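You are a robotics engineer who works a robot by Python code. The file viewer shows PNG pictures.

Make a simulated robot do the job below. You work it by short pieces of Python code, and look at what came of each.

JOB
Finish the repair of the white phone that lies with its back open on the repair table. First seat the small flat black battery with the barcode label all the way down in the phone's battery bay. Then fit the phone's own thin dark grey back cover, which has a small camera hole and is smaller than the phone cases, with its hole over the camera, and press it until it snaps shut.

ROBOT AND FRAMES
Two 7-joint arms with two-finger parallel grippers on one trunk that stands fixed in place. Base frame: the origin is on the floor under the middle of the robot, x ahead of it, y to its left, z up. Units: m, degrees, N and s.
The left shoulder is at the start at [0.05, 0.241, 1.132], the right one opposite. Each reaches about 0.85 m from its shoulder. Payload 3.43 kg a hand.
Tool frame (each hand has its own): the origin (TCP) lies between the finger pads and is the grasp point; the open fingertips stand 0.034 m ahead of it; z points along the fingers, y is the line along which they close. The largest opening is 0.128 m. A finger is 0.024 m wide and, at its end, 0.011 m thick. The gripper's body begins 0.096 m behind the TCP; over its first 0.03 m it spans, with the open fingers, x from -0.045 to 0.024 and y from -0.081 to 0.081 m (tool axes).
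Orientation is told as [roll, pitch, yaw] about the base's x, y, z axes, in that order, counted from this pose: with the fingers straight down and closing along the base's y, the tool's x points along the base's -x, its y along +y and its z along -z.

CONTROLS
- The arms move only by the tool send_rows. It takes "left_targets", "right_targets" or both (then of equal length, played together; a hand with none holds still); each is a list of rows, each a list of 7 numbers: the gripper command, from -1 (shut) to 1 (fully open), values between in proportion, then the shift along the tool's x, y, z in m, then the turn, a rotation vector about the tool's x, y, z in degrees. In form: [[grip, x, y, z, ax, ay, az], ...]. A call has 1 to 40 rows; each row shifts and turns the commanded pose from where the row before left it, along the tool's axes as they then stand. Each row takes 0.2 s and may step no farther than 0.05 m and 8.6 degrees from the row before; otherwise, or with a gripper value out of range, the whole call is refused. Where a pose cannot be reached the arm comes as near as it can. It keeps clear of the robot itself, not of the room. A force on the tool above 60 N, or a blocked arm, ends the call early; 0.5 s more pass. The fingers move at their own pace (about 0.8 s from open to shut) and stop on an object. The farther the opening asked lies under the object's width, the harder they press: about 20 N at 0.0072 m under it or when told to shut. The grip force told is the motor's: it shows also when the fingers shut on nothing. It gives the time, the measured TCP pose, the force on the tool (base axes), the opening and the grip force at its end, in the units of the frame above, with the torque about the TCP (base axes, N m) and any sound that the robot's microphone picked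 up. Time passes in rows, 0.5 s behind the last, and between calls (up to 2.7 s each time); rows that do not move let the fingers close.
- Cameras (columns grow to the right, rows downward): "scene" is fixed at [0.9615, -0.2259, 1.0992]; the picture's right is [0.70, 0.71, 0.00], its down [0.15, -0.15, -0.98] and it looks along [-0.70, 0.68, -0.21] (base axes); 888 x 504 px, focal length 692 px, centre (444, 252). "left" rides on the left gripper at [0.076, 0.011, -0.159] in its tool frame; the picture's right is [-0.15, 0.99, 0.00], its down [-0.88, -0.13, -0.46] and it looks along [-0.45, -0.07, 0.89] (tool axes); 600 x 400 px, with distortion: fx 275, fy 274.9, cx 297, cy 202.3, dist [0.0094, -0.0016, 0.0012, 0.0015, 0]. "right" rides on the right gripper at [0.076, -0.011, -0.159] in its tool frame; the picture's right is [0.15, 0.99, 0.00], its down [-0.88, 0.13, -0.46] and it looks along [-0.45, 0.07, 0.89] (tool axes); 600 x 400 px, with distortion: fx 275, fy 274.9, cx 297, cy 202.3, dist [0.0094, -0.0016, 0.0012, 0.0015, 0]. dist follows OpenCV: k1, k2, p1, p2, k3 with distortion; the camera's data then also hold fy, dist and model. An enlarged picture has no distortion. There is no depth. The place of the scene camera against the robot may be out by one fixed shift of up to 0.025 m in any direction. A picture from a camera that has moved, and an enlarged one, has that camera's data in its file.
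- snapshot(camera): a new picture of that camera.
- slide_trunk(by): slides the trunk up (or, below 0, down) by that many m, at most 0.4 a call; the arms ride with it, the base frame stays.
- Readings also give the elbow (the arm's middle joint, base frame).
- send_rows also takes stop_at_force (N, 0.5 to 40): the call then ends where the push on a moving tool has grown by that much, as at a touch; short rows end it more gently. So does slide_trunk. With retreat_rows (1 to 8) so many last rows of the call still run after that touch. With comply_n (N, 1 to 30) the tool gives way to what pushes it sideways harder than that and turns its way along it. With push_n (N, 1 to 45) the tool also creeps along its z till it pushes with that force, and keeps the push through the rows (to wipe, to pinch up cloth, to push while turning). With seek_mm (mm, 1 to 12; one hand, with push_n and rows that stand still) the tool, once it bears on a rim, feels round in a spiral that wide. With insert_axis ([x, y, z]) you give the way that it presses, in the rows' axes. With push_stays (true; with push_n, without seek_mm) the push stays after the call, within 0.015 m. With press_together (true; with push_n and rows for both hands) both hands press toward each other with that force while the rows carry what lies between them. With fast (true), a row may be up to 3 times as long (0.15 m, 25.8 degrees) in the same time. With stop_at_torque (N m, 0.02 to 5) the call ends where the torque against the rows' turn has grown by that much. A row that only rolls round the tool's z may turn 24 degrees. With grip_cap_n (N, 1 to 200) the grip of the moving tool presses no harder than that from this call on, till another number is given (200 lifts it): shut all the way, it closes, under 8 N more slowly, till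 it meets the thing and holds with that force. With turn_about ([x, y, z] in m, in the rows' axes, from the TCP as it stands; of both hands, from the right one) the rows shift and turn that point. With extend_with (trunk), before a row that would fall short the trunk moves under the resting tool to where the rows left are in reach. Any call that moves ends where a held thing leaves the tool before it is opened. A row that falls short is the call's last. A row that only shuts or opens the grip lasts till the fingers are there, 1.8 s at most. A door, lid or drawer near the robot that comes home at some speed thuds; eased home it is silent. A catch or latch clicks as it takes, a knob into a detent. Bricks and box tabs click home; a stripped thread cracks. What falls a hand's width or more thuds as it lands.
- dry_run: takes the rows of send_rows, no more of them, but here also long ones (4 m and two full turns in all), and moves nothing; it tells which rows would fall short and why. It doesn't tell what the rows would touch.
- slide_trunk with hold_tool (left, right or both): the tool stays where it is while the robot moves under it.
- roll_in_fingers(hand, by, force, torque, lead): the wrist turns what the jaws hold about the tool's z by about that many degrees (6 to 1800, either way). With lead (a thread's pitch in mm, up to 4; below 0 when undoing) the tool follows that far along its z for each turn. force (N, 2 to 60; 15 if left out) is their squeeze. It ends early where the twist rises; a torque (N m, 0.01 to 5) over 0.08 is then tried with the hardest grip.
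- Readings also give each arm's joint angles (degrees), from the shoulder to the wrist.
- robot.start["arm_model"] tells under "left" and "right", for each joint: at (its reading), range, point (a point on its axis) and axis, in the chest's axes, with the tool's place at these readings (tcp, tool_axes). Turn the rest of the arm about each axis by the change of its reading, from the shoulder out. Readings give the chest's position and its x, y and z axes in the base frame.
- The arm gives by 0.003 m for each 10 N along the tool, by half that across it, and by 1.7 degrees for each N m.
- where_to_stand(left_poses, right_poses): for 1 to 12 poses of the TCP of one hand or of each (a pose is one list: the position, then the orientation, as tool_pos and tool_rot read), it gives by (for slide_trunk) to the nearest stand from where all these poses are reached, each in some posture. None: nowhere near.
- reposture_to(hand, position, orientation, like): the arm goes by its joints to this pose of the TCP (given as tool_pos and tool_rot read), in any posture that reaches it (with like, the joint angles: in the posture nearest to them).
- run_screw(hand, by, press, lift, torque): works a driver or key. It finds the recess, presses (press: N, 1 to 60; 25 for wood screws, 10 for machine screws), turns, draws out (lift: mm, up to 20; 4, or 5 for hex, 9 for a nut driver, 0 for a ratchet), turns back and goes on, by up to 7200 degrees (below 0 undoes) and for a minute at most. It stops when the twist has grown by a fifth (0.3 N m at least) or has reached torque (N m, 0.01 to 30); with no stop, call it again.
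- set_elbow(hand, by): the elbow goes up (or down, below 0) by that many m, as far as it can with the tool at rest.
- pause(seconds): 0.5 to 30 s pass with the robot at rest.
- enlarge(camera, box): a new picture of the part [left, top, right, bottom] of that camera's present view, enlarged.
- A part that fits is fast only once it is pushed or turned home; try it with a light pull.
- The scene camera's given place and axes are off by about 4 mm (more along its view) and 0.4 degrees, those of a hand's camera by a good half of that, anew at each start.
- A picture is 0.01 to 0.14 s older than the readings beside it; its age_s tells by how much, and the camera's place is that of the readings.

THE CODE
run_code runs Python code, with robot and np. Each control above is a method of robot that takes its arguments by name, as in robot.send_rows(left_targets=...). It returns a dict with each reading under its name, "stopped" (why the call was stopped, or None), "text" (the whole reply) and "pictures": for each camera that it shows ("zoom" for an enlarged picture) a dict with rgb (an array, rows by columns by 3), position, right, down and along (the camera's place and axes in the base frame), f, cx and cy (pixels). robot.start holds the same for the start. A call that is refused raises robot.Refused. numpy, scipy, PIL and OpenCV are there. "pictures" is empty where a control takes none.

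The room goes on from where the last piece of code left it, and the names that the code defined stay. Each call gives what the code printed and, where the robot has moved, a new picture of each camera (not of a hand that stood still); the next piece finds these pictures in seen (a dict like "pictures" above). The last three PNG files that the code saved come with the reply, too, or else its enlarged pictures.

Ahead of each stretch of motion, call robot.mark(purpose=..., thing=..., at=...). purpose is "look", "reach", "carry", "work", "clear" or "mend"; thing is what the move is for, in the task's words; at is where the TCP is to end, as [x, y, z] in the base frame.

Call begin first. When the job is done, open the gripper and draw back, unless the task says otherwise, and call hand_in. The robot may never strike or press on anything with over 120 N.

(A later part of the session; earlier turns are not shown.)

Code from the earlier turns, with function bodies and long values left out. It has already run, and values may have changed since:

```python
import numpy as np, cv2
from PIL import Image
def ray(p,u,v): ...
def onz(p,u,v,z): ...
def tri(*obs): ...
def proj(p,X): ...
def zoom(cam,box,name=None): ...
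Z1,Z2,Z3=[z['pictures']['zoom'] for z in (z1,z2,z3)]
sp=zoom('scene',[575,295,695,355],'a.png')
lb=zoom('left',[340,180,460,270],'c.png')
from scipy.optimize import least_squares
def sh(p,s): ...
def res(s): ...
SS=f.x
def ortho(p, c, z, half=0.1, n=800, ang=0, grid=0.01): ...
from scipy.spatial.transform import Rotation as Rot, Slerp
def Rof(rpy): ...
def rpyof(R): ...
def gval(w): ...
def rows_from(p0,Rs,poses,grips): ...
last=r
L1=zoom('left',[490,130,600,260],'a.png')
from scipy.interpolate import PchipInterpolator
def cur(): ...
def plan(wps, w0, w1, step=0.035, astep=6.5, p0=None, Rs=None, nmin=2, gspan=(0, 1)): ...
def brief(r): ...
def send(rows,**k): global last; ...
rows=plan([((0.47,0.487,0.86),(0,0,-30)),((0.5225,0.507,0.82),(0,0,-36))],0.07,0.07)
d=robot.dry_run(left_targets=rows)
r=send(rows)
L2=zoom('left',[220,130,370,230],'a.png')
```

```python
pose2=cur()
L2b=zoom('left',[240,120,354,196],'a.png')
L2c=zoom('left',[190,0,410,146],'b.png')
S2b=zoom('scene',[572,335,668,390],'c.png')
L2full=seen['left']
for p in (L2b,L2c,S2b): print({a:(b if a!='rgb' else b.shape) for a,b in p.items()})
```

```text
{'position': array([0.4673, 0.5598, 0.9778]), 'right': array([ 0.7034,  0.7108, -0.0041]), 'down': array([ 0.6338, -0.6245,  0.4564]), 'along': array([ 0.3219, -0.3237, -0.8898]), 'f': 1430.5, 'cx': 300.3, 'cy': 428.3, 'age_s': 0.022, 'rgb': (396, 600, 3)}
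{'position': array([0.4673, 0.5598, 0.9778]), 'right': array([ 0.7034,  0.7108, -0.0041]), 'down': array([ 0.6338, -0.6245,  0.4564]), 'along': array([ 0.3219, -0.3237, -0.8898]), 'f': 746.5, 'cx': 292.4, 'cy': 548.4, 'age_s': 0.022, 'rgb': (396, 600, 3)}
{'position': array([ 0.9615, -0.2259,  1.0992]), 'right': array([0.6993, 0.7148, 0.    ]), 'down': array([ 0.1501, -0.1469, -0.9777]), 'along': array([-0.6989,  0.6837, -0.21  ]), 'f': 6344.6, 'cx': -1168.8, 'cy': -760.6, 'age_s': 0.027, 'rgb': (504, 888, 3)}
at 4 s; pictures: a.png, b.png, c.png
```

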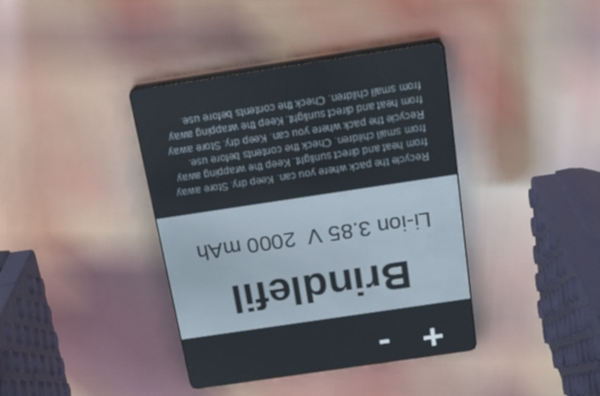

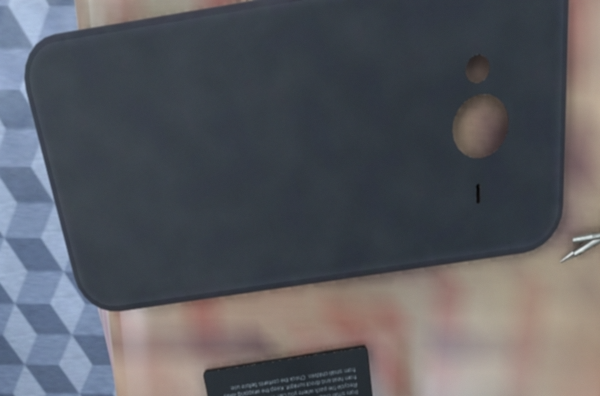

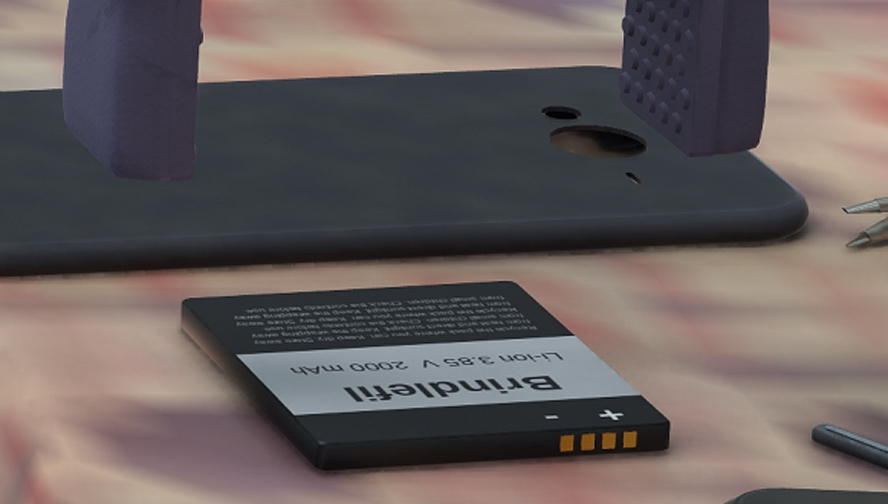

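```python
def adj(p,c):
    # c: shift(3, camera axes, mm) + rotation (3, camera axes, deg)
    q=dict(p);M=np.stack([p['right'],p['down'],p['along']],1)
    U,_,Vt=np.linalg.svd(M);M=U@Vt
    q['position']=p['position']+M@np.array(c[:3])/1000
    M2=M@Rot.from_rotvec(c[3:6],degrees=True).as_matrix()
    q['right'],q['down'],q['along']=M2.T
    return q
OBS=[]  # (name, cam, pic, u, v)
def add(cam,p,**k):
    for n,(u,v) in k.items(): OBS.append((n,cam,p,u,v))
add('L',L2b,lFL=(157,219),lFR=(457,174),lNR=(470,299),lNL=(182,340),plus=(433,337),minus=(385,342))
add('S',S2b,lFL=(235,354),lFR=(574,336),lNR=(642,395),lNL=(294,415),plus=(611,414),minus=(552,416),mic=(633,178),chole=(598,141),cflash=(561,112))
add('R',Z3,lFL=(353,224),lFR=(397,288),lNR=(353,318),lNL=(308,254),plus=(334,318),mic=(550,258))
add('L',lb,lFL=(144,294),mic=(401,270))
add('L',L2c,mic=(478,193.5),chole=(480.5,125),cflash=(477.5,68))
add('S',sp,s1=(82,199),s2=(621,176),s3=(726,243),s4=(448,262),s5=(391,179),lens=(611,207))
add('L',Z2,s1=(176,118),s2=(402,252),s3=(307,345),s4=(190,291),s5=(319,189),lens=(329,288))
add('L',L1,s1=(379,172),s2=(585,296),s3=(485,378),s5=(511,238),lens=(512,328))
TOBS=[] # (tool point, pose, cam, pic,u,v)
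h=0.0348
for X,(u,v) in [((-0.012,-h,0.034),(194,179)),((-0.012,h,0.034),(690,156)),((0.012,h,0.034),(621,103))]: TOBS.append((np.array(X),pose2,'S',S2b,u,v))
def BA(verbose=True):
    global CAL,PTS
    names=sorted({o[0] for o in OBS});names=[n for n in names if sum(o[0]==n for o in OBS)>1]
    X0=[tri(*[((sh(o[2],SS) if o[1]=='S' else o[2]),o[3],o[4]) for o in OBS if o[0]==n])[0]*1000 for n in names]
    def unpack(x): return {'L':x[0:6],'R':x[6:12],'S':x[12:18]},{n:x[18+3*i:21+3*i]/1000 for i,n in enumerate(names)}
    def rs(x):
        C,Pn=unpack(x);r=[]
        for n,cam,p,u,v in OBS:
            if n not in Pn: continue
            q=adj(p,C[cam]);d=(Pn[n]-q['position'])@q['along']
            r+=list((proj(q,Pn[n])[0]-(u,v))/q['f']*d*1000/(0.15+ (1.0*d if cam!='S' else 0.1)))
        for X,(p0,Rr),cam,p,u,v in TOBS:
            q=adj(p,C[cam]);W=p0+Rr@X;d=(W-q['position'])@q['along']
            r+=list((proj(q,W)[0]-(u,v))/q['f']*d*1000/0.7)
        for c in 'LR': r+=list(C[c][:3]/2)+list(C[c][3:]/0.2)
        r+=list(C['S'][:3]/15)+list(C['S'][3:]/0.4)
        return np.array(r)
    f=least_squares(rs,np.concatenate([np.zeros(18)]+X0));CAL,PTS=unpack(f.x)
    if verbose:
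        print(CAL,'rms',np.sqrt(np.mean(f.fun**2)),'max',np.abs(f.fun).max())
        for n in names: print(n,PTS[n])
        for X,(p0,Rr),cam,p,u,v in TOBS: print('tool',X,cam,proj(adj(p,CAL[cam]),p0+Rr@X)[0],(u,v))
BA()
cL=lambda p:adj(p,CAL['L']);cS=lambda p:adj(p,CAL['S'])
zb=np.mean([PTS[n][2] for n in ('lFL','lFR','lNR','lNL')])
B=[onz(cL(L2b),u,v,zb) for u,v in [(129,88),(443,39),(476,349),(192,389)]]
print(np.array(B),np.mean(B,0))
for a,b in [(0,1),(3,2),(0,3),(1,2)]:
    d=B[b]-B[a];print(np.linalg.norm(d),np.degrees(np.arctan2(d[1],d[0])))
for X in [(0.012,h,0.034),(0.012,-h,0.034),(-0.012,-h,0.034),(-0.012,h,0.034)]: print(X,proj(cL(L2),pose2[0]+pose2[1]@np.array(X)))
print(proj(cS(S2b),B[2]),proj(cS(S2b),B[2]-[0,0,0.005]))
```

```text
{'L': array([ 2.2622, -0.4393, -2.2017, -0.2889, -0.2197,  0.1015]), 'R': array([ 0.3674,  1.3195, -0.2429, -0.1186,  0.046 ,  0.0833]), 'S': array([-3.9404, 12.5602,  0.1953,  0.219 ,  0.1061, -0.0496])} rms 0.42115836558117764 max 1.6755234190945583
cflash [0.4853 0.6094 0.7545]
chole [0.4958 0.6022 0.7544]
lFL [0.5054 0.4894 0.7543]
lFR [0.5346 0.5296 0.7541]
lNL [0.5233 0.4765 0.7544]
lNR [0.5525 0.5167 0.7544]
lens [0.45   0.7429 0.7589]
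mic [0.508  0.5916 0.7545]
minus [0.5481 0.501  0.7545]
plus [0.5533 0.5074 0.7545]
s1 [0.3659 0.6703 0.7578]
s2 [0.4381 0.7692 0.7576]
s3 [0.4775 0.7406 0.7578]
s4 [0.4436 0.6876 0.7578]
s5 [0.4046 0.7303 0.7578]
tool [-0.012  -0.0348  0.034 ] S [202.6778 181.2481] (194, 179)
tool [-0.012   0.0348  0.034 ] S [690.9582 156.942 ] (690, 156)
tool [0.012  0.0348 0.034 ] S [617.8523  98.0693] (621, 103)
[[0.4877 0.5023 0.7543]
 [0.517  0.5426 0.7543]
 [0.5601 0.5111 0.7543]
 [0.5309 0.4707 0.7543]] [0.5239 0.5067 0.7543]
0.049846018728543155 54.01684825106019
0.04985029993155085 54.13267419034626
0.05344695406886982 -36.154106124310964
0.05334616768241626 -36.149940317516275
(0.012, 0.0348, 0.034) [[482.9724  90.1662]]
(0.012, -0.0348, 0.034) [[113.5034 143.7781]]
(-0.012, -0.0348, 0.034) [[141.6148 257.1011]]
(-0.012, 0.0348, 0.034) [[492.6243 209.0383]]
[[671.0451 421.8003]] [[668.7876 456.5742]]
at 4 s; pictures: none, as the robot has not moved
```

```python
F1=zoom('left',[215,150,290,200],'a.png')
F2=zoom('left',[315,142,390,192],'b.png')
for p in (F1,F2): print(p['f'],p['cx'],p['cy'],p['rgb'].shape)
for X in [(0.012,-h,0.034),(-0.012,-h,0.034)]: print(X,proj(cL(F1),pose2[0]+pose2[1]@np.array(X)),proj(F1,pose2[0]+pose2[1]@np.array(X)))
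for X in [(0.012,h,0.034),(-0.012,h,0.034)]: print(X,proj(cL(F2),pose2[0]+pose2[1]@np.array(X)),proj(F2,pose2[0]+pose2[1]@np.array(X)))
def boost(p,name,g=0.55):
    Image.fromarray((255*(p['rgb']/255.)**g).astype(np.uint8)).save(name)
boost(F1,'a.png');boost(F2,'b.png');boost(S2b,'c.png')
print(pose2[1].T@(F1['position']-pose2[0]))
```

```text
2173.7 652.2 413.7 (396, 600, 3)
2173.7 -137.7 476.9 (396, 600, 3)
(0.012, -0.0348, 0.034) [[263.0246 129.0693]] [[275.1197 131.7082]]
(-0.012, -0.0348, 0.034) [[319.245  355.7049]] [[330.3633 361.1453]]
(0.012, 0.0348, 0.034) [[212.0286  85.0505]] [[232.4758  88.2543]]
(-0.012, 0.0348, 0.034) [[231.3316 322.7837]] [[250.2355 328.5476]]
[ 0.075   0.0106 -0.1582]
at 4 s; pictures: a.png, b.png, c.png
```

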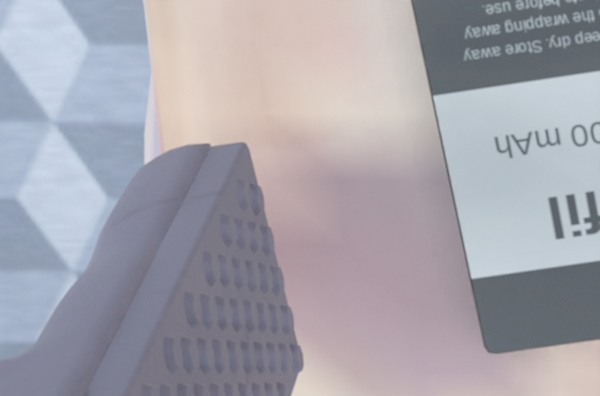

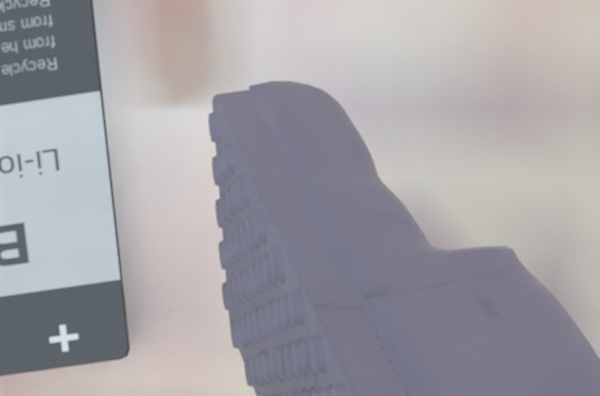

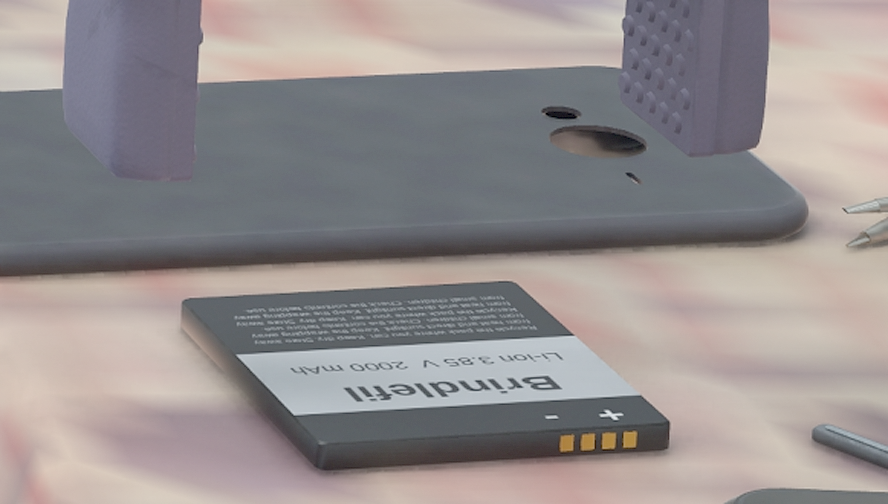

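```python
TOBS=[]
h=0.0355;wx=0.011
for X,(u,v) in [((-wx,-h,0.034),(194,179)),((-wx,h,0.034),(690,156)),((wx,h,0.034),(621,103))]: TOBS.append((np.array(X),pose2,'S',S2b,u,v))
TOBS.append((np.array((wx,-h,0.034)),pose2,'L',F1,246,142));TOBS.append((np.array((wx,h,0.034)),pose2,'L',F2,214,95))
BA()
zb=np.mean([PTS[n][2] for n in ('lFL','lFR','lNR','lNL')])
B=[onz(cL(L2b),u,v,zb) for u,v in [(129,88),(443,39),(476,349),(192,389)]]
print(np.mean(B,0),np.linalg.norm(B[1]-B[0]),np.linalg.norm(B[1]-B[2]))
```

```text
{'L': array([ 2.673 , -0.6552, -2.2223, -0.3018, -0.2158,  0.1525]), 'R': array([ 0.4696,  1.3366, -0.2845, -0.1213,  0.0489,  0.1005]), 'S': array([-5.3105, 10.8301, -2.3272,  0.1464,  0.1722, -0.0203])} rms 0.39296810241890345 max 1.5091796543289007
cflash [0.4856 0.6099 0.7544]
chole [0.4962 0.6026 0.7543]
lFL [0.5056 0.4898 0.7542]
lFR [0.5348 0.53   0.754 ]
lNL [0.5234 0.4769 0.7543]
lNR [0.5527 0.5171 0.7543]
lens [0.4505 0.7436 0.7588]
mic [0.5083 0.5921 0.7544]
minus [0.5483 0.5014 0.7544]
plus [0.5535 0.5078 0.7544]
s1 [0.3661 0.6708 0.7577]
s2 [0.4386 0.77   0.7574]
s3 [0.4781 0.7413 0.7576]
s4 [0.444  0.6882 0.7577]
s5 [0.405  0.731  0.7576]
tool [-0.011  -0.0355  0.034 ] S [193.7255 179.8539] (194, 179)
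tool [-0.011   0.0355  0.034 ] S [689.4061 154.7523] (690, 156)
tool [0.011  0.0355 0.034 ] S [622.4152 100.7937] (621, 103)
tool [ 0.011  -0.0355  0.034 ] L [253.5589 142.2187] (246, 142)
tool [0.011  0.0355 0.034 ] L [215.5113  95.9557] (214, 95)
[0.5242 0.5071 0.7542] 0.04984623030933299 0.05335752248143925
at 4 s; pictures: none, as the robot has not moved
```

```python
robot.mark(purpose='reach',thing='small flat black battery',at=[0.5242,0.5071,0.7855])
rows=plan([((0.5242,0.5071,0.7905),(0,0,-36.05))],0.06,0.06,step=0.01)
r=send(rows)
pose3=cur()
L3=zoom('left',[240,130,360,210],'a.png')
S3=zoom('scene',[578,345,662,393]);boost(S3,'b.png',0.7)
print(L3['f'],S3['f'])
```

```text
t: 5.7
left_tool_pos: [0.5255, 0.507, 0.7906]
left_tool_rot: [-0.1, 0.0, -35.7]
left_wrist_force: [0.6, -0.1, 0.1]
left_ft_torque: [0.03, 0.05, 0.01]
left_opening: 0.0597
left_finger_force: 0.1
left_joint angles: [-61.3, 130.5, 31.4, 61.2, 125.3, -70.3, -40.1]
left_elbow: [0.2405, 0.4693, 1.1176]
left joints allow a turn about the tool's z of: [130.0, -220.0]
chest position: [-0.0004, -0.0012, 1.032]
1359.2 7269.8
at 6 s; pictures: scene, left, a.png, b.png
```

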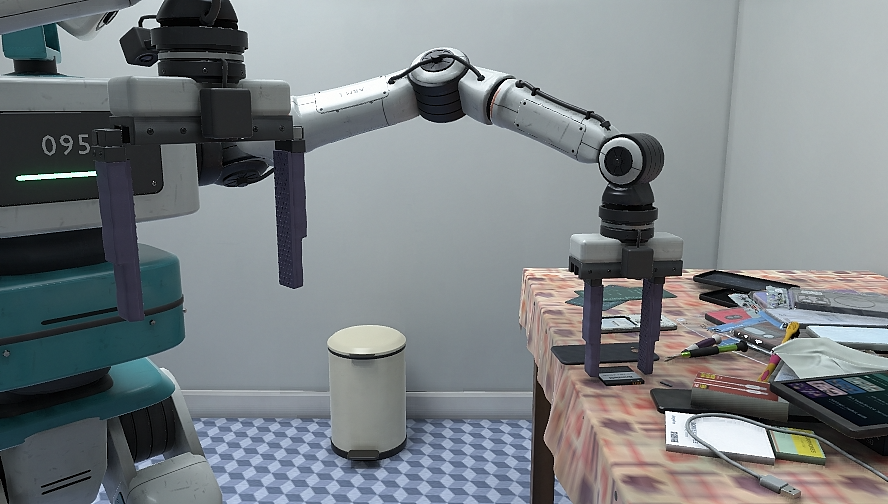

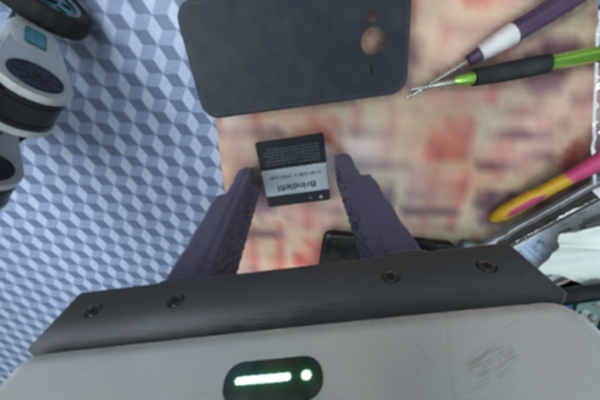

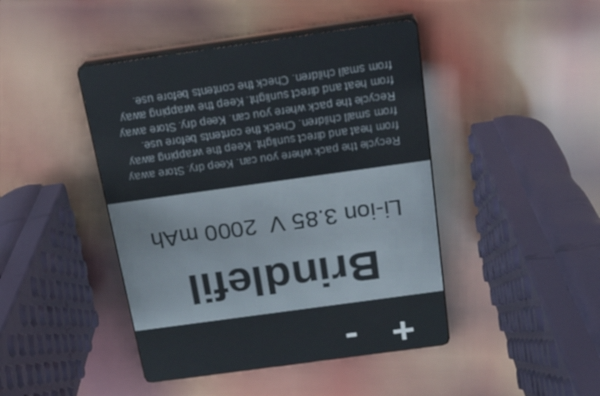

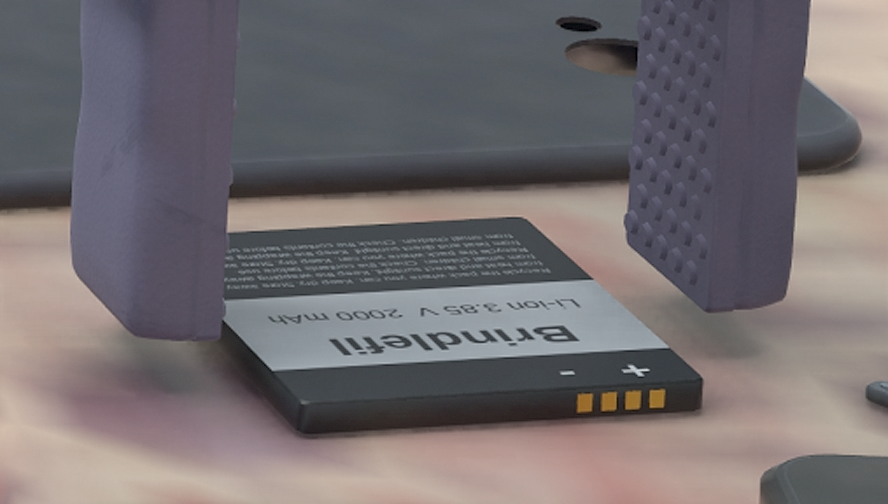

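```python
add('L',L3,lFL=(107,205),lFR=(430,159),lNR=(443,291),lNL=(135,332),plus=(403,330),minus=(351.5,335.5))
h=0.0597/2+0.0008
for X,(u,v) in [((-wx,-h,0.034),(220,338)),((-wx,h,0.034),(706,311)),((wx,h,0.034),(627,245))]: TOBS.append((np.array(X),pose3,'S',S3,u,v))
TOBS.append((np.array((wx,-h,0.034)),pose3,'L',L3,64,184));TOBS.append((np.array((wx,h,0.034)),pose3,'L',L3,471,125))
BA()
zb=np.mean([PTS[n][2] for n in ('lFL','lFR','lNR','lNL')])
B=np.array([onz(cL(L3),u,v,zb) for u,v in [(77,65),(415,15),(450,343),(146,383)]])
print(B.mean(0),(B-pose3[0])@pose3[1])
d=B[1]-B[0]+B[2]-B[3];print(np.degrees(np.arctan2(d[1],d[0])));d=B[2]-B[1]+B[3]-B[0];print(np.degrees(np.arctan2(d[1],d[0])))
print(proj(cS(S3),B[2]),proj(cS(S3),B[2]-[0,0,0.004]))
```

```text
{'L': array([ 2.5218,  0.3178, -2.7468, -0.1858, -0.2162,  0.148 ]), 'R': array([ 0.4456,  1.262 , -0.2835, -0.1158,  0.0489,  0.1122]), 'S': array([-6.0226, 11.2039, -3.7902,  0.2002,  0.1987,  0.0302])} rms 0.5219084740941046 max 1.4714513187351392
cflash [0.4856 0.6099 0.7545]
chole [0.4962 0.6025 0.7544]
lFL [0.5055 0.4897 0.7543]
lFR [0.5348 0.5301 0.754 ]
lNL [0.5233 0.4767 0.7544]
lNR [0.5527 0.5171 0.7542]
lens [0.4506 0.7437 0.759 ]
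mic [0.5084 0.592  0.7545]
minus [0.5482 0.5013 0.7544]
plus [0.5534 0.5078 0.7543]
s1 [0.3661 0.6708 0.758 ]
s2 [0.4387 0.7702 0.7577]
s3 [0.4782 0.7415 0.7578]
s4 [0.444  0.6883 0.7579]
s5 [0.405  0.7311 0.7579]
tool [-0.011  -0.0355  0.034 ] S [194.5561 180.3192] (194, 179)
tool [-0.011   0.0355  0.034 ] S [689.2935 154.8353] (690, 156)
tool [0.011  0.0355 0.034 ] S [622.3113 101.1224] (621, 103)
tool [ 0.011  -0.0355  0.034 ] L [256.2968 137.0386] (246, 142)
tool [0.011  0.0355 0.034 ] L [216.1508  90.9352] (214, 95)
tool [-0.011  -0.0307  0.034 ] S [218.6184 338.9607] (220, 338)
tool [-0.011   0.0307  0.034 ] S [704.1933 309.7765] (706, 311)
tool [0.011  0.0307 0.034 ] S [626.7138 242.8829] (627, 245)
tool [ 0.011  -0.0307  0.034 ] L [ 66.6291 188.0535] (64, 184)
tool [0.011  0.0307 0.034 ] L [469.3955 128.8841] (471, 125)
[0.5238 0.5075 0.7542] [[ 0.0287 -0.0254  0.0364]
 [ 0.0284  0.0246  0.0363]
 [-0.0253  0.0244  0.0363]
 [-0.0251 -0.0259  0.0364]]
54.05484581263651
-36.10133122604625
[[705.7853 376.3937]] [[703.7574 408.0901]]
at 6 s; pictures: none, as the robot has not moved
```

```python
CMD=[np.array([0.5253,0.5073,0.7909]),Rof((0.1,0,-35.85))]
def track(rows):
    for w in rows:
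        CMD[0]=CMD[0]+CMD[1]@np.array(w[1:4]);CMD[1]=CMD[1]@Rot.from_rotvec(w[4:7],degrees=True).as_matrix()
def send(rows,**k):
    global last
    r=robot.send_rows(left_targets=rows,**k);last=r;brief(r)
    if r['stopped'] or 'push_n' in k: CMD[0],CMD[1]=cur()
    else: track(rows)
    print('cmd',CMD[0],rpyof(CMD[1]));return r
robot.mark(purpose='reach',thing='small flat black battery',at=[0.5238,0.5075,0.7854])
g=gval(0.06)
r=send([[g,0.0012,-0.0004,0.003,0,0,0.2],[g,0.0004,-0.0001,0.0021,0,0,0.1]],stop_at_force=5)
if not r['stopped']:
    r=send([[gval(0.044),0,0,0,0,0,0]])
pose4=cur()
L4=zoom('left',[240,130,360,210],'a.png')
S4=zoom('scene',[578,345,662,393]);boost(S4,'b.png',0.7)
```

```text
t: 6.5
left_tool_pos: [0.524, 0.5076, 0.7854]
left_tool_rot: [0.0, 0.1, -36.3]
left_wrist_force: [-0.1, 0.5, 0.5]
left_ft_torque: [-0.01, -0.02, 0.05]
left_opening: 0.0597
left_finger_force: 0.0
left_joint angles: [-61.5, 130.1, 31.3, 61.9, 125.0, -69.5, -40.4]
left_elbow: [0.2398, 0.4711, 1.1148]
left joints allow a turn about the tool's z of: [130.0, -220.0]
chest position: [-0.0004, -0.0012, 1.032]
cmd [0.5237 0.5078 0.7858] [  0.1      0.0005 -36.15  ]
t: 7.4
left_tool_pos: [0.524, 0.5075, 0.7854]
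left_tool_rot: [0.0, 0.1, -36.3]
left_wrist_force: [-0.5, 0.8, -0.7]
left_mean force: [0.14, 0.06, -0.07]
left_ft_torque: [-0.01, 0.02, 0.0]
left_opening: 0.0498
left_finger_force: 16.2
left_joint angles: [-61.5, 130.0, 31.3, 61.9, 125.0, -69.5, -40.4]
left_elbow: [0.2383, 0.4719, 1.1143]
left joints allow a turn about the tool's z of: [130.0, -220.0]
chest position: [-0.0004, -0.0012, 1.032]
cmd [0.5237 0.5078 0.7858] [  0.1      0.0005 -36.15  ]
at 7 s; pictures: scene, left, a.png, b.png
```

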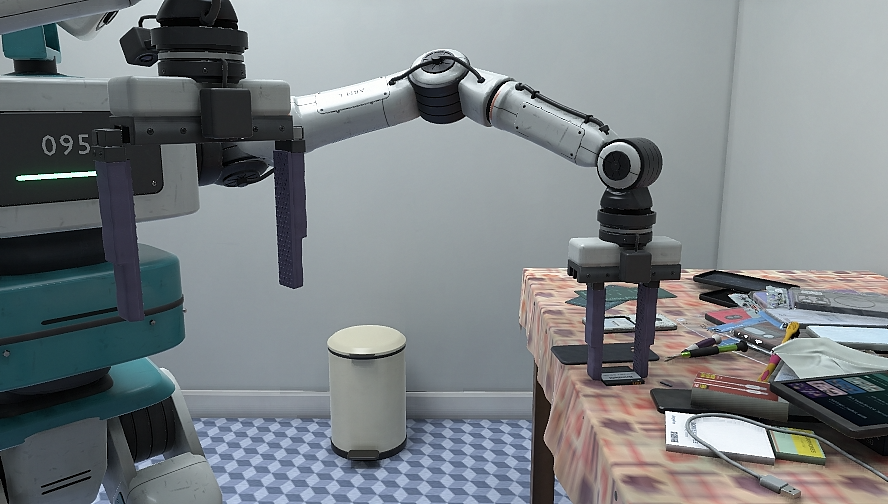

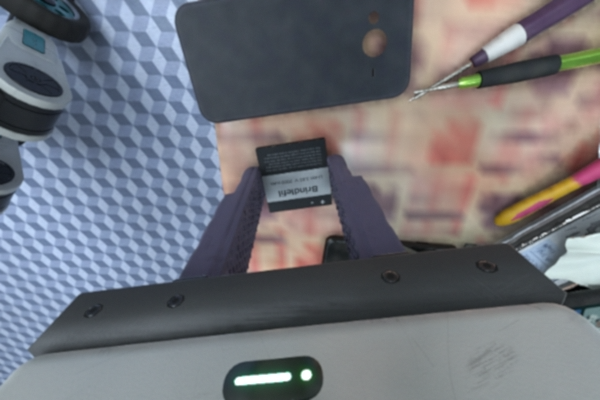

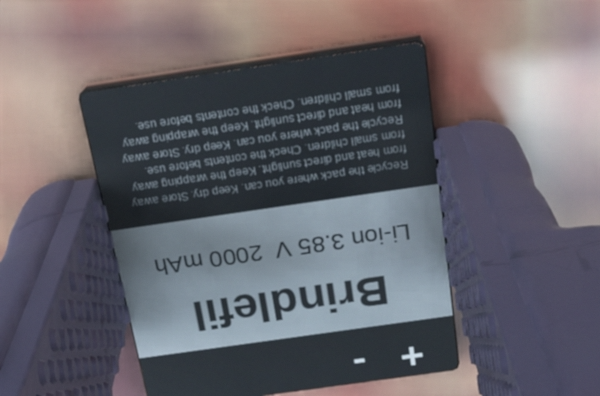

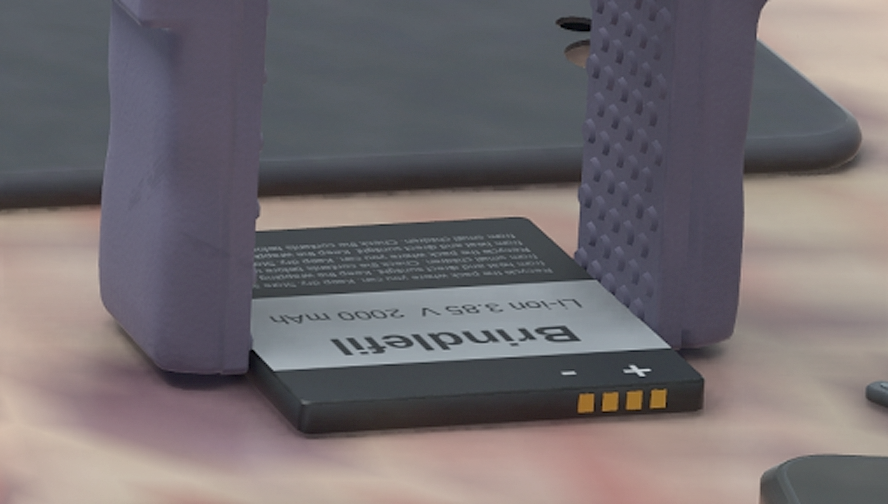

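```python
def og(p,c,z,half,n,ang,name=None,grid=0.01,g=0.8):
    im=ortho(p,c,z,half,n,ang);im=(255*(im/255.)**g).astype(np.uint8);ov=im.copy()
    k=int(half/grid)
    for i in range(-k,k+1):
        x=int(round(n/2+i*grid*n/2/half))
        cv2.line(ov,(x,0),(x,n),(255,0,0) if i==0 else (0,255,0),1);cv2.line(ov,(0,x),(n,x),(255,0,0) if i==0 else (0,255,0),1)
    im=cv2.addWeighted(im,0.75,ov,0.25,0)
    if name: Image.fromarray(im).save(name)
    return im
d=PTS['s2']-PTS['s1'];print(np.degrees(np.arctan2(d[1],d[0])),np.linalg.norm(d))
og(cL(Z2),(0.422,0.706),0.7579,0.075,1200,54,'a.png');og(cL(L1),(0.422,0.706),0.7579,0.075,1200,54,'b.png');og(cS(sp),(0.422,0.706),0.7579,0.075,1200,54,'c.png');
```

```text
53.8385699356014 0.12304148168580037
at 7 s; pictures: a.png, b.png, c.png
```

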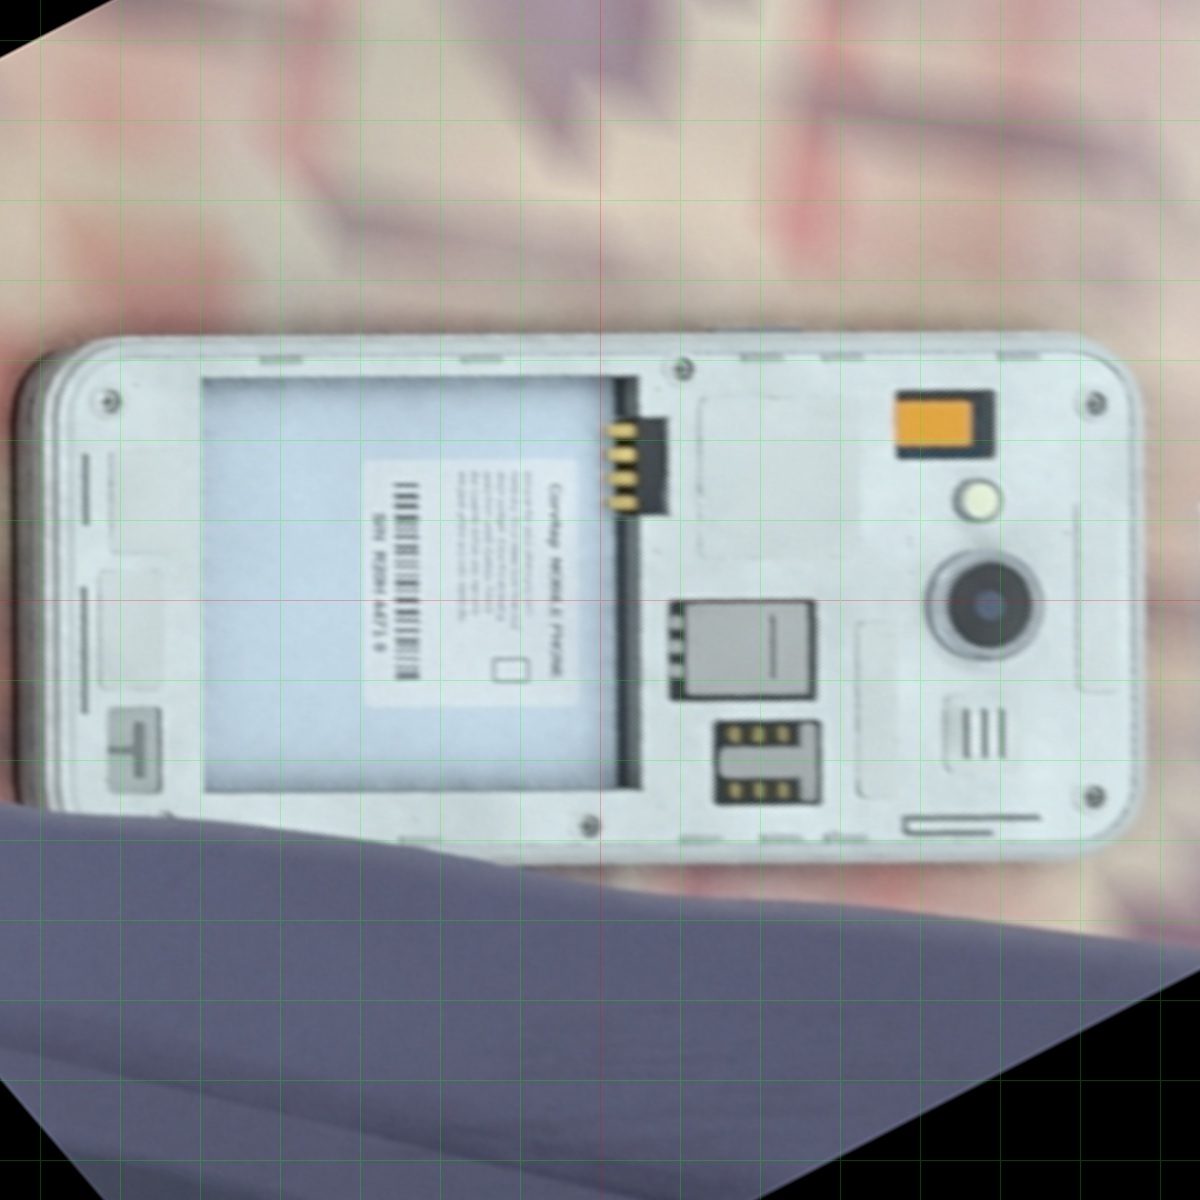

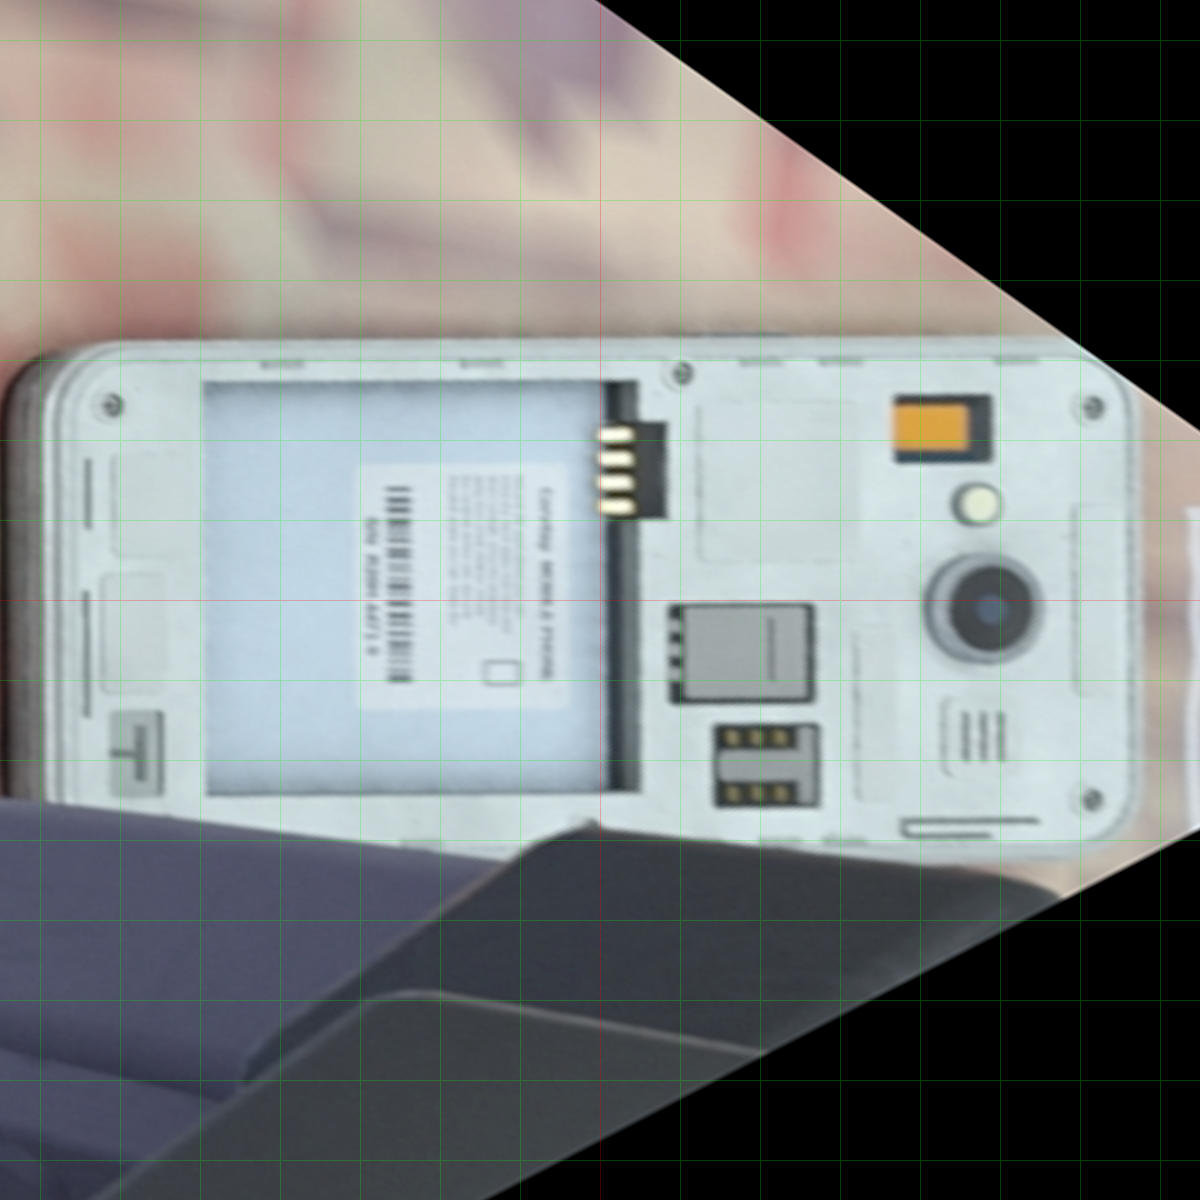

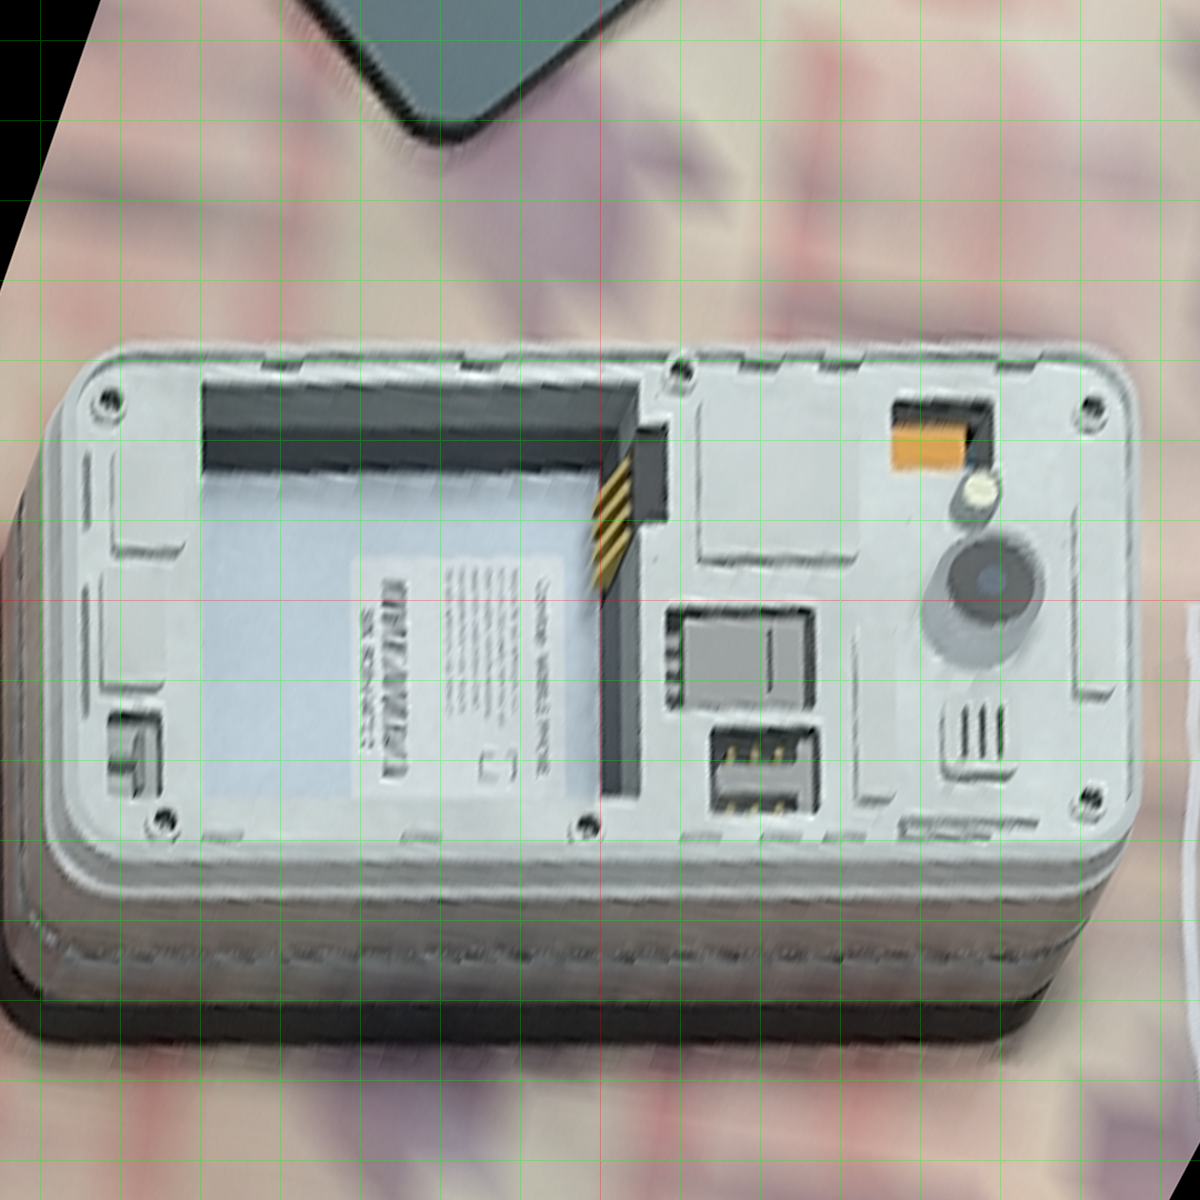

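```python
def cplan(wps,w0,w1=None,**k): return plan(wps,w0,w0 if w1 is None else w1,p0=CMD[0],Rs=CMD[1],**k)
rows=cplan([((0.522,0.511,0.808),(0,0,-34)),((0.465,0.605,0.83),(0,0,12)),((0.4075,0.689,0.809),(0,0,54.3))],0.044,step=0.022)
d=robot.dry_run(left_targets=rows);print(len(rows),d['text'])
if d['text'].startswith('every row'):
    robot.mark(purpose='carry',thing='small flat black battery',at=[0.4075,0.689,0.793])
    r=send(rows)
    pose5=cur()
    L5=zoom('left',[225,105,375,265],'a.png')
    L5b=zoom('left',[230,122,370,215],'b.png')
    S5=zoom('scene',[578,290,682,349]);boost(S5,'c.png',0.7)
```

```text
17 every row is in reach
t: 11.1
left_tool_pos: [0.4057, 0.6883, 0.8071]
left_tool_rot: [-0.1, 0.1, 54.1]
left_wrist_force: [0.4, 0.1, 0.3]
left_ft_torque: [0.0, -0.01, 0.01]
left_opening: 0.0498
left_finger_force: 15.6
left_joint angles: [-49.3, 115.4, 14.5, 48.5, 128.3, -75.4, 21.7]
left_elbow: [0.1656, 0.5166, 1.109]
left joints allow a turn about the tool's z of: [190.0, -160.0]
chest position: [-0.0004, -0.0011, 1.0326]
cmd [0.4075 0.689  0.809 ] [ 0.   0.  54.3]
at 11 s; pictures: scene, left, a.png, b.png, c.png
```

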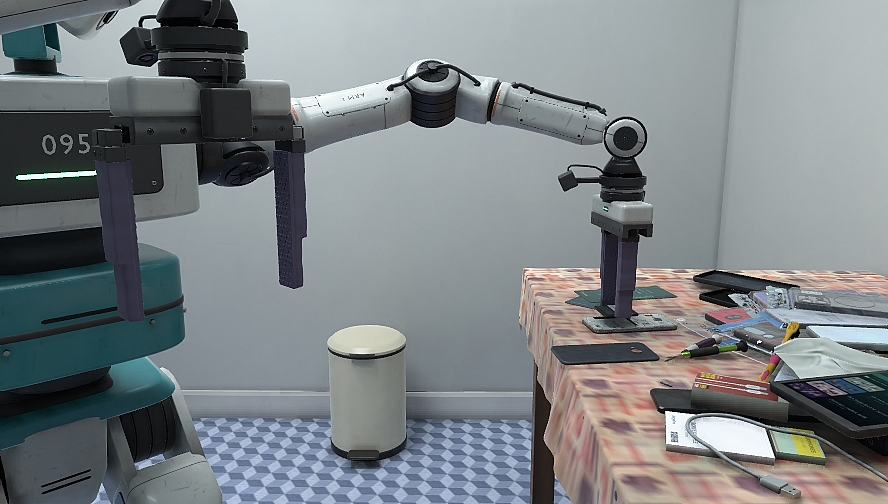

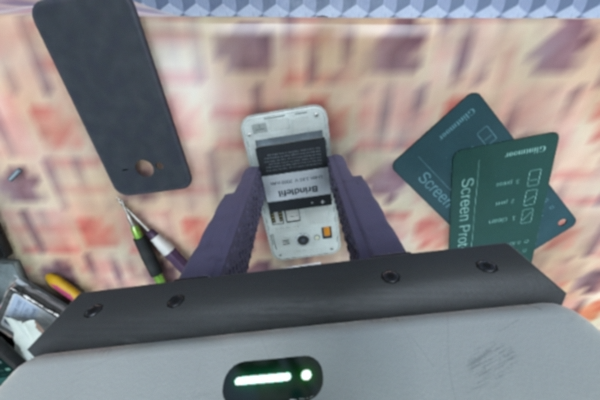

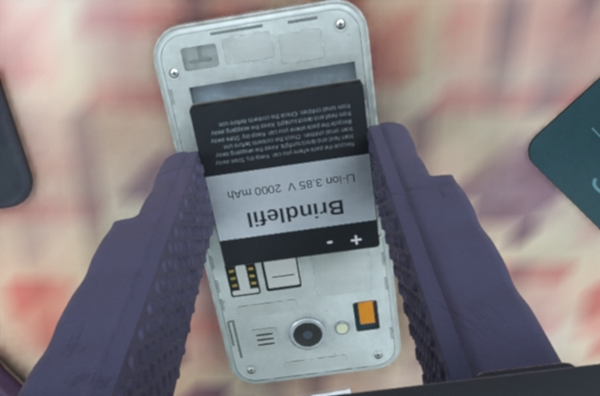

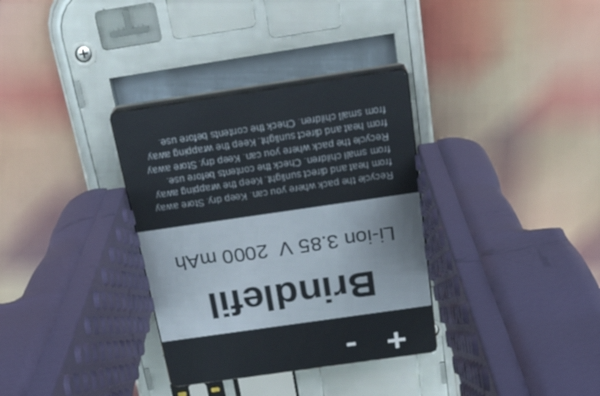

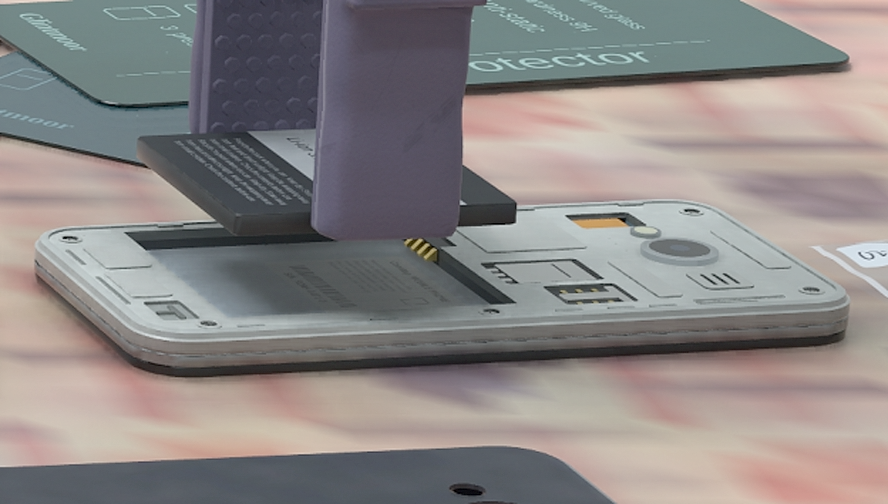

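```python
L5c=zoom('left',[236,98,336,164],'a.png')
L5d=zoom('left',[255,195,355,261],'b.png')
L5e=zoom('left',[90,130,200,203],'c.png')
L5full=seen['left']
L5cov=zoom('left',[0,0,300,200])
```

```text
at 11 s; pictures: a.png, b.png, c.png
```

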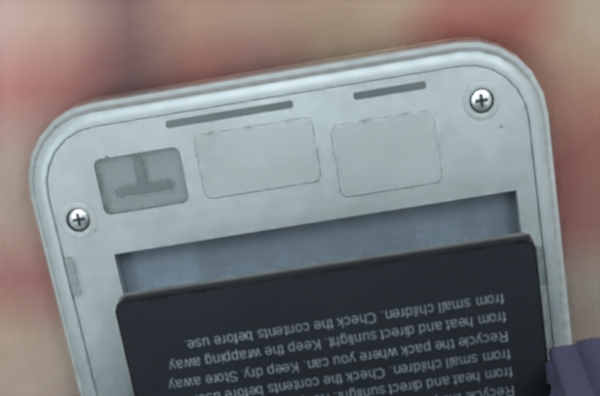

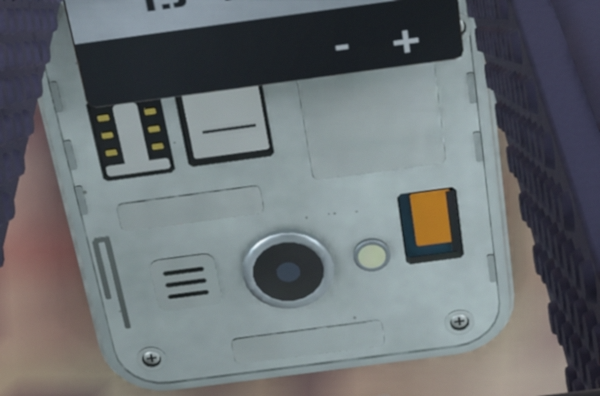

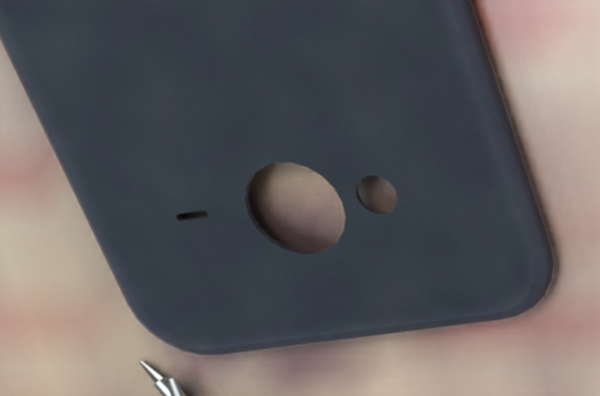

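```python
S5b=zoom('scene',[582,298,646,334]);boost(S5b,'a.png',0.7)
```

```text
at 11 s; pictures: a.png
```

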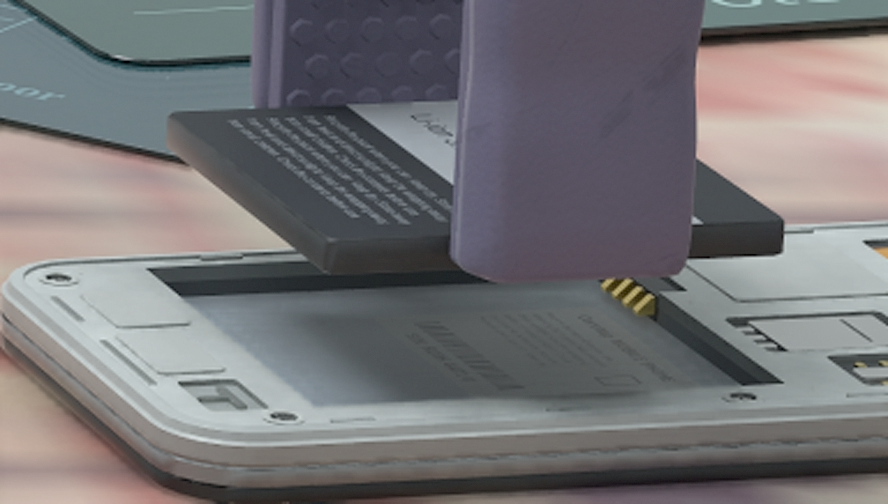

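```python
add('L',L5c,s1=(481,100),s6=(78,219),bA=(114,254),bB=(517,191),hA=(114,296),hB=(532,234))
add('L',L5d,s2=(459,321),s3=(151,358),lens=(288,271),hD=(87,107),hlNL=(75,44))
add('L',L5b,hlFR=(419,192))
add('L',L5e,mic=(192,215.5),chole=(295,208),cflash=(377,194.5))
add('S',S5b,s6=(283,416),bB=(147,268),hA=(327,239),hB=(167,112),hD=(784,220),hlFR=(345,104),hlNL=(703,224))
BA()
e1=np.array([np.cos(np.radians(54)),np.sin(np.radians(54)),0]);e2=np.array([-e1[1],e1[0],0]);O=np.array([0.422,0.706,0]);E=np.stack([e1,e2,[0,0,1]])
ph=lambda X:(np.array(X)-O)@E.T*1000
for n in ['s1','s2','s3','s6','bB','hA','hB','hD','hlFR','hlNL','lens']: print(n,ph(PTS[n]))
zp=PTS['bB'][2];zh=np.mean([PTS[n][2] for n in ['hA','hB','hD','hlFR','hlNL']])
print('bA',ph(onz(cL(L5c),114,254,zp)),'bB',ph(onz(cL(L5c),517,191,zp)),'bD',ph(onz(cS(S5b),783,382,zp)),ph(onz(cS(S5b),147,268,zp)))
print('loc',ph(tri((cL(L5c),517,191),(cS(S5b),147,268))[0]))
H=np.array([onz(cL(L5c),114,296,zh),onz(cL(L5c),532,234,zh),onz(cL(L5d),463,56,zh),onz(cL(L5d),87,107,zh)]);print(ph(H),ph(H.mean(0)),ph(pose5[0]))
print(ph(onz(cL(L5c),481,100,zp)),ph(onz(cL(L5d),459,321,zp)),ph(onz(cL(L5d),151,358,zp)))
```

```text
{'L': array([ 2.3765,  0.4241, -2.1237, -0.2067, -0.2346,  0.1044]), 'R': array([ 0.244 ,  1.2475, -0.2598, -0.1165,  0.0398,  0.1098]), 'S': array([-3.0537, 10.7104, -9.7524,  0.2192, -0.0817,  0.0507])} rms 0.537930627376966 max 1.5536689634369825
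bB [0.37   0.6806 0.7582]
cflash [0.4854 0.6092 0.7547]
chole [0.4961 0.6018 0.7547]
hA [0.4111 0.6524 0.7767]
hB [0.3707 0.6817 0.7768]
hD [0.4425 0.6957 0.7766]
hlFR [0.3834 0.6996 0.7769]
hlNL [0.4368 0.6882 0.7765]
lFL [0.5055 0.4893 0.7543]
lFR [0.5348 0.5297 0.754 ]
lNL [0.5234 0.4764 0.7543]
lNR [0.5528 0.5168 0.7542]
lens [0.45   0.7424 0.7595]
mic [0.5083 0.5913 0.7547]
minus [0.5483 0.501  0.7543]
plus [0.5535 0.5075 0.7543]
s1 [0.3655 0.6692 0.7587]
s2 [0.4381 0.7687 0.7582]
s3 [0.4778 0.7401 0.7583]
s4 [0.4435 0.6871 0.7583]
s5 [0.4044 0.7295 0.7585]
s6 [0.4122 0.6439 0.7585]
tool [-0.011  -0.0355  0.034 ] S [196.2374 180.2611] (194, 179)
tool [-0.011   0.0355  0.034 ] S [689.2083 155.1187] (690, 156)
tool [0.011  0.0355 0.034 ] S [623.2659 101.7191] (621, 103)
tool [ 0.011  -0.0355  0.034 ] L [257.5148 133.9949] (246, 142)
tool [0.011  0.0355 0.034 ] L [219.836   88.0224] (214, 95)
tool [-0.011  -0.0307  0.034 ] S [220.5222 337.5909] (220, 338)
tool [-0.011   0.0307  0.034 ] S [704.4157 308.8585] (706, 311)
tool [0.011  0.0307 0.034 ] S [628.1172 242.3746] (627, 245)
tool [ 0.011  -0.0307  0.034 ] L [ 67.4733 186.1846] (64, 184)
tool [0.011  0.0307 0.034 ] L [471.5573 127.087 ] (471, 125)
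s1 [-62.9764  24.0585 758.7351]
s2 [ 60.1582  23.8308 758.2359]
s3 [ 60.4012 -25.0754 758.2648]
s6 [-55.9908 -28.5559 758.5398]
bB [-51.1488  27.1539 758.1914]
hA [-49.7857 -22.6981 776.7411]
hB [-49.8042  27.2545 776.8445]
hD [  3.7415 -22.66   776.5995]
hlFR [-27.9005  27.4502 776.8659]
hlNL [ -5.6564 -22.4207 776.4731]
lens [ 45.9208  -1.2748 759.4826]
bA [-50.8354 -25.0637 758.1914] bB [-51.1484  27.1538 758.1914] bD [  3.967  -24.2121 758.1914] [-51.1491  27.1538 758.1914]
loc [-51.1487  27.1539 758.1914]
[[-50.2249 -22.5398 776.7048]
 [-50.2299  27.3833 776.7048]
 [  3.5833  27.6843 776.7048]
 [  3.8897 -22.6978 776.7048]] [-23.2455   2.4575 776.7048] [-23.9005   2.7832 807.1   ]
[-62.8765  23.9579 758.1914] [ 60.3434  23.8866 758.1914] [ 60.4339 -25.2737 758.1914]
at 11 s; pictures: none, as the robot has not moved
```

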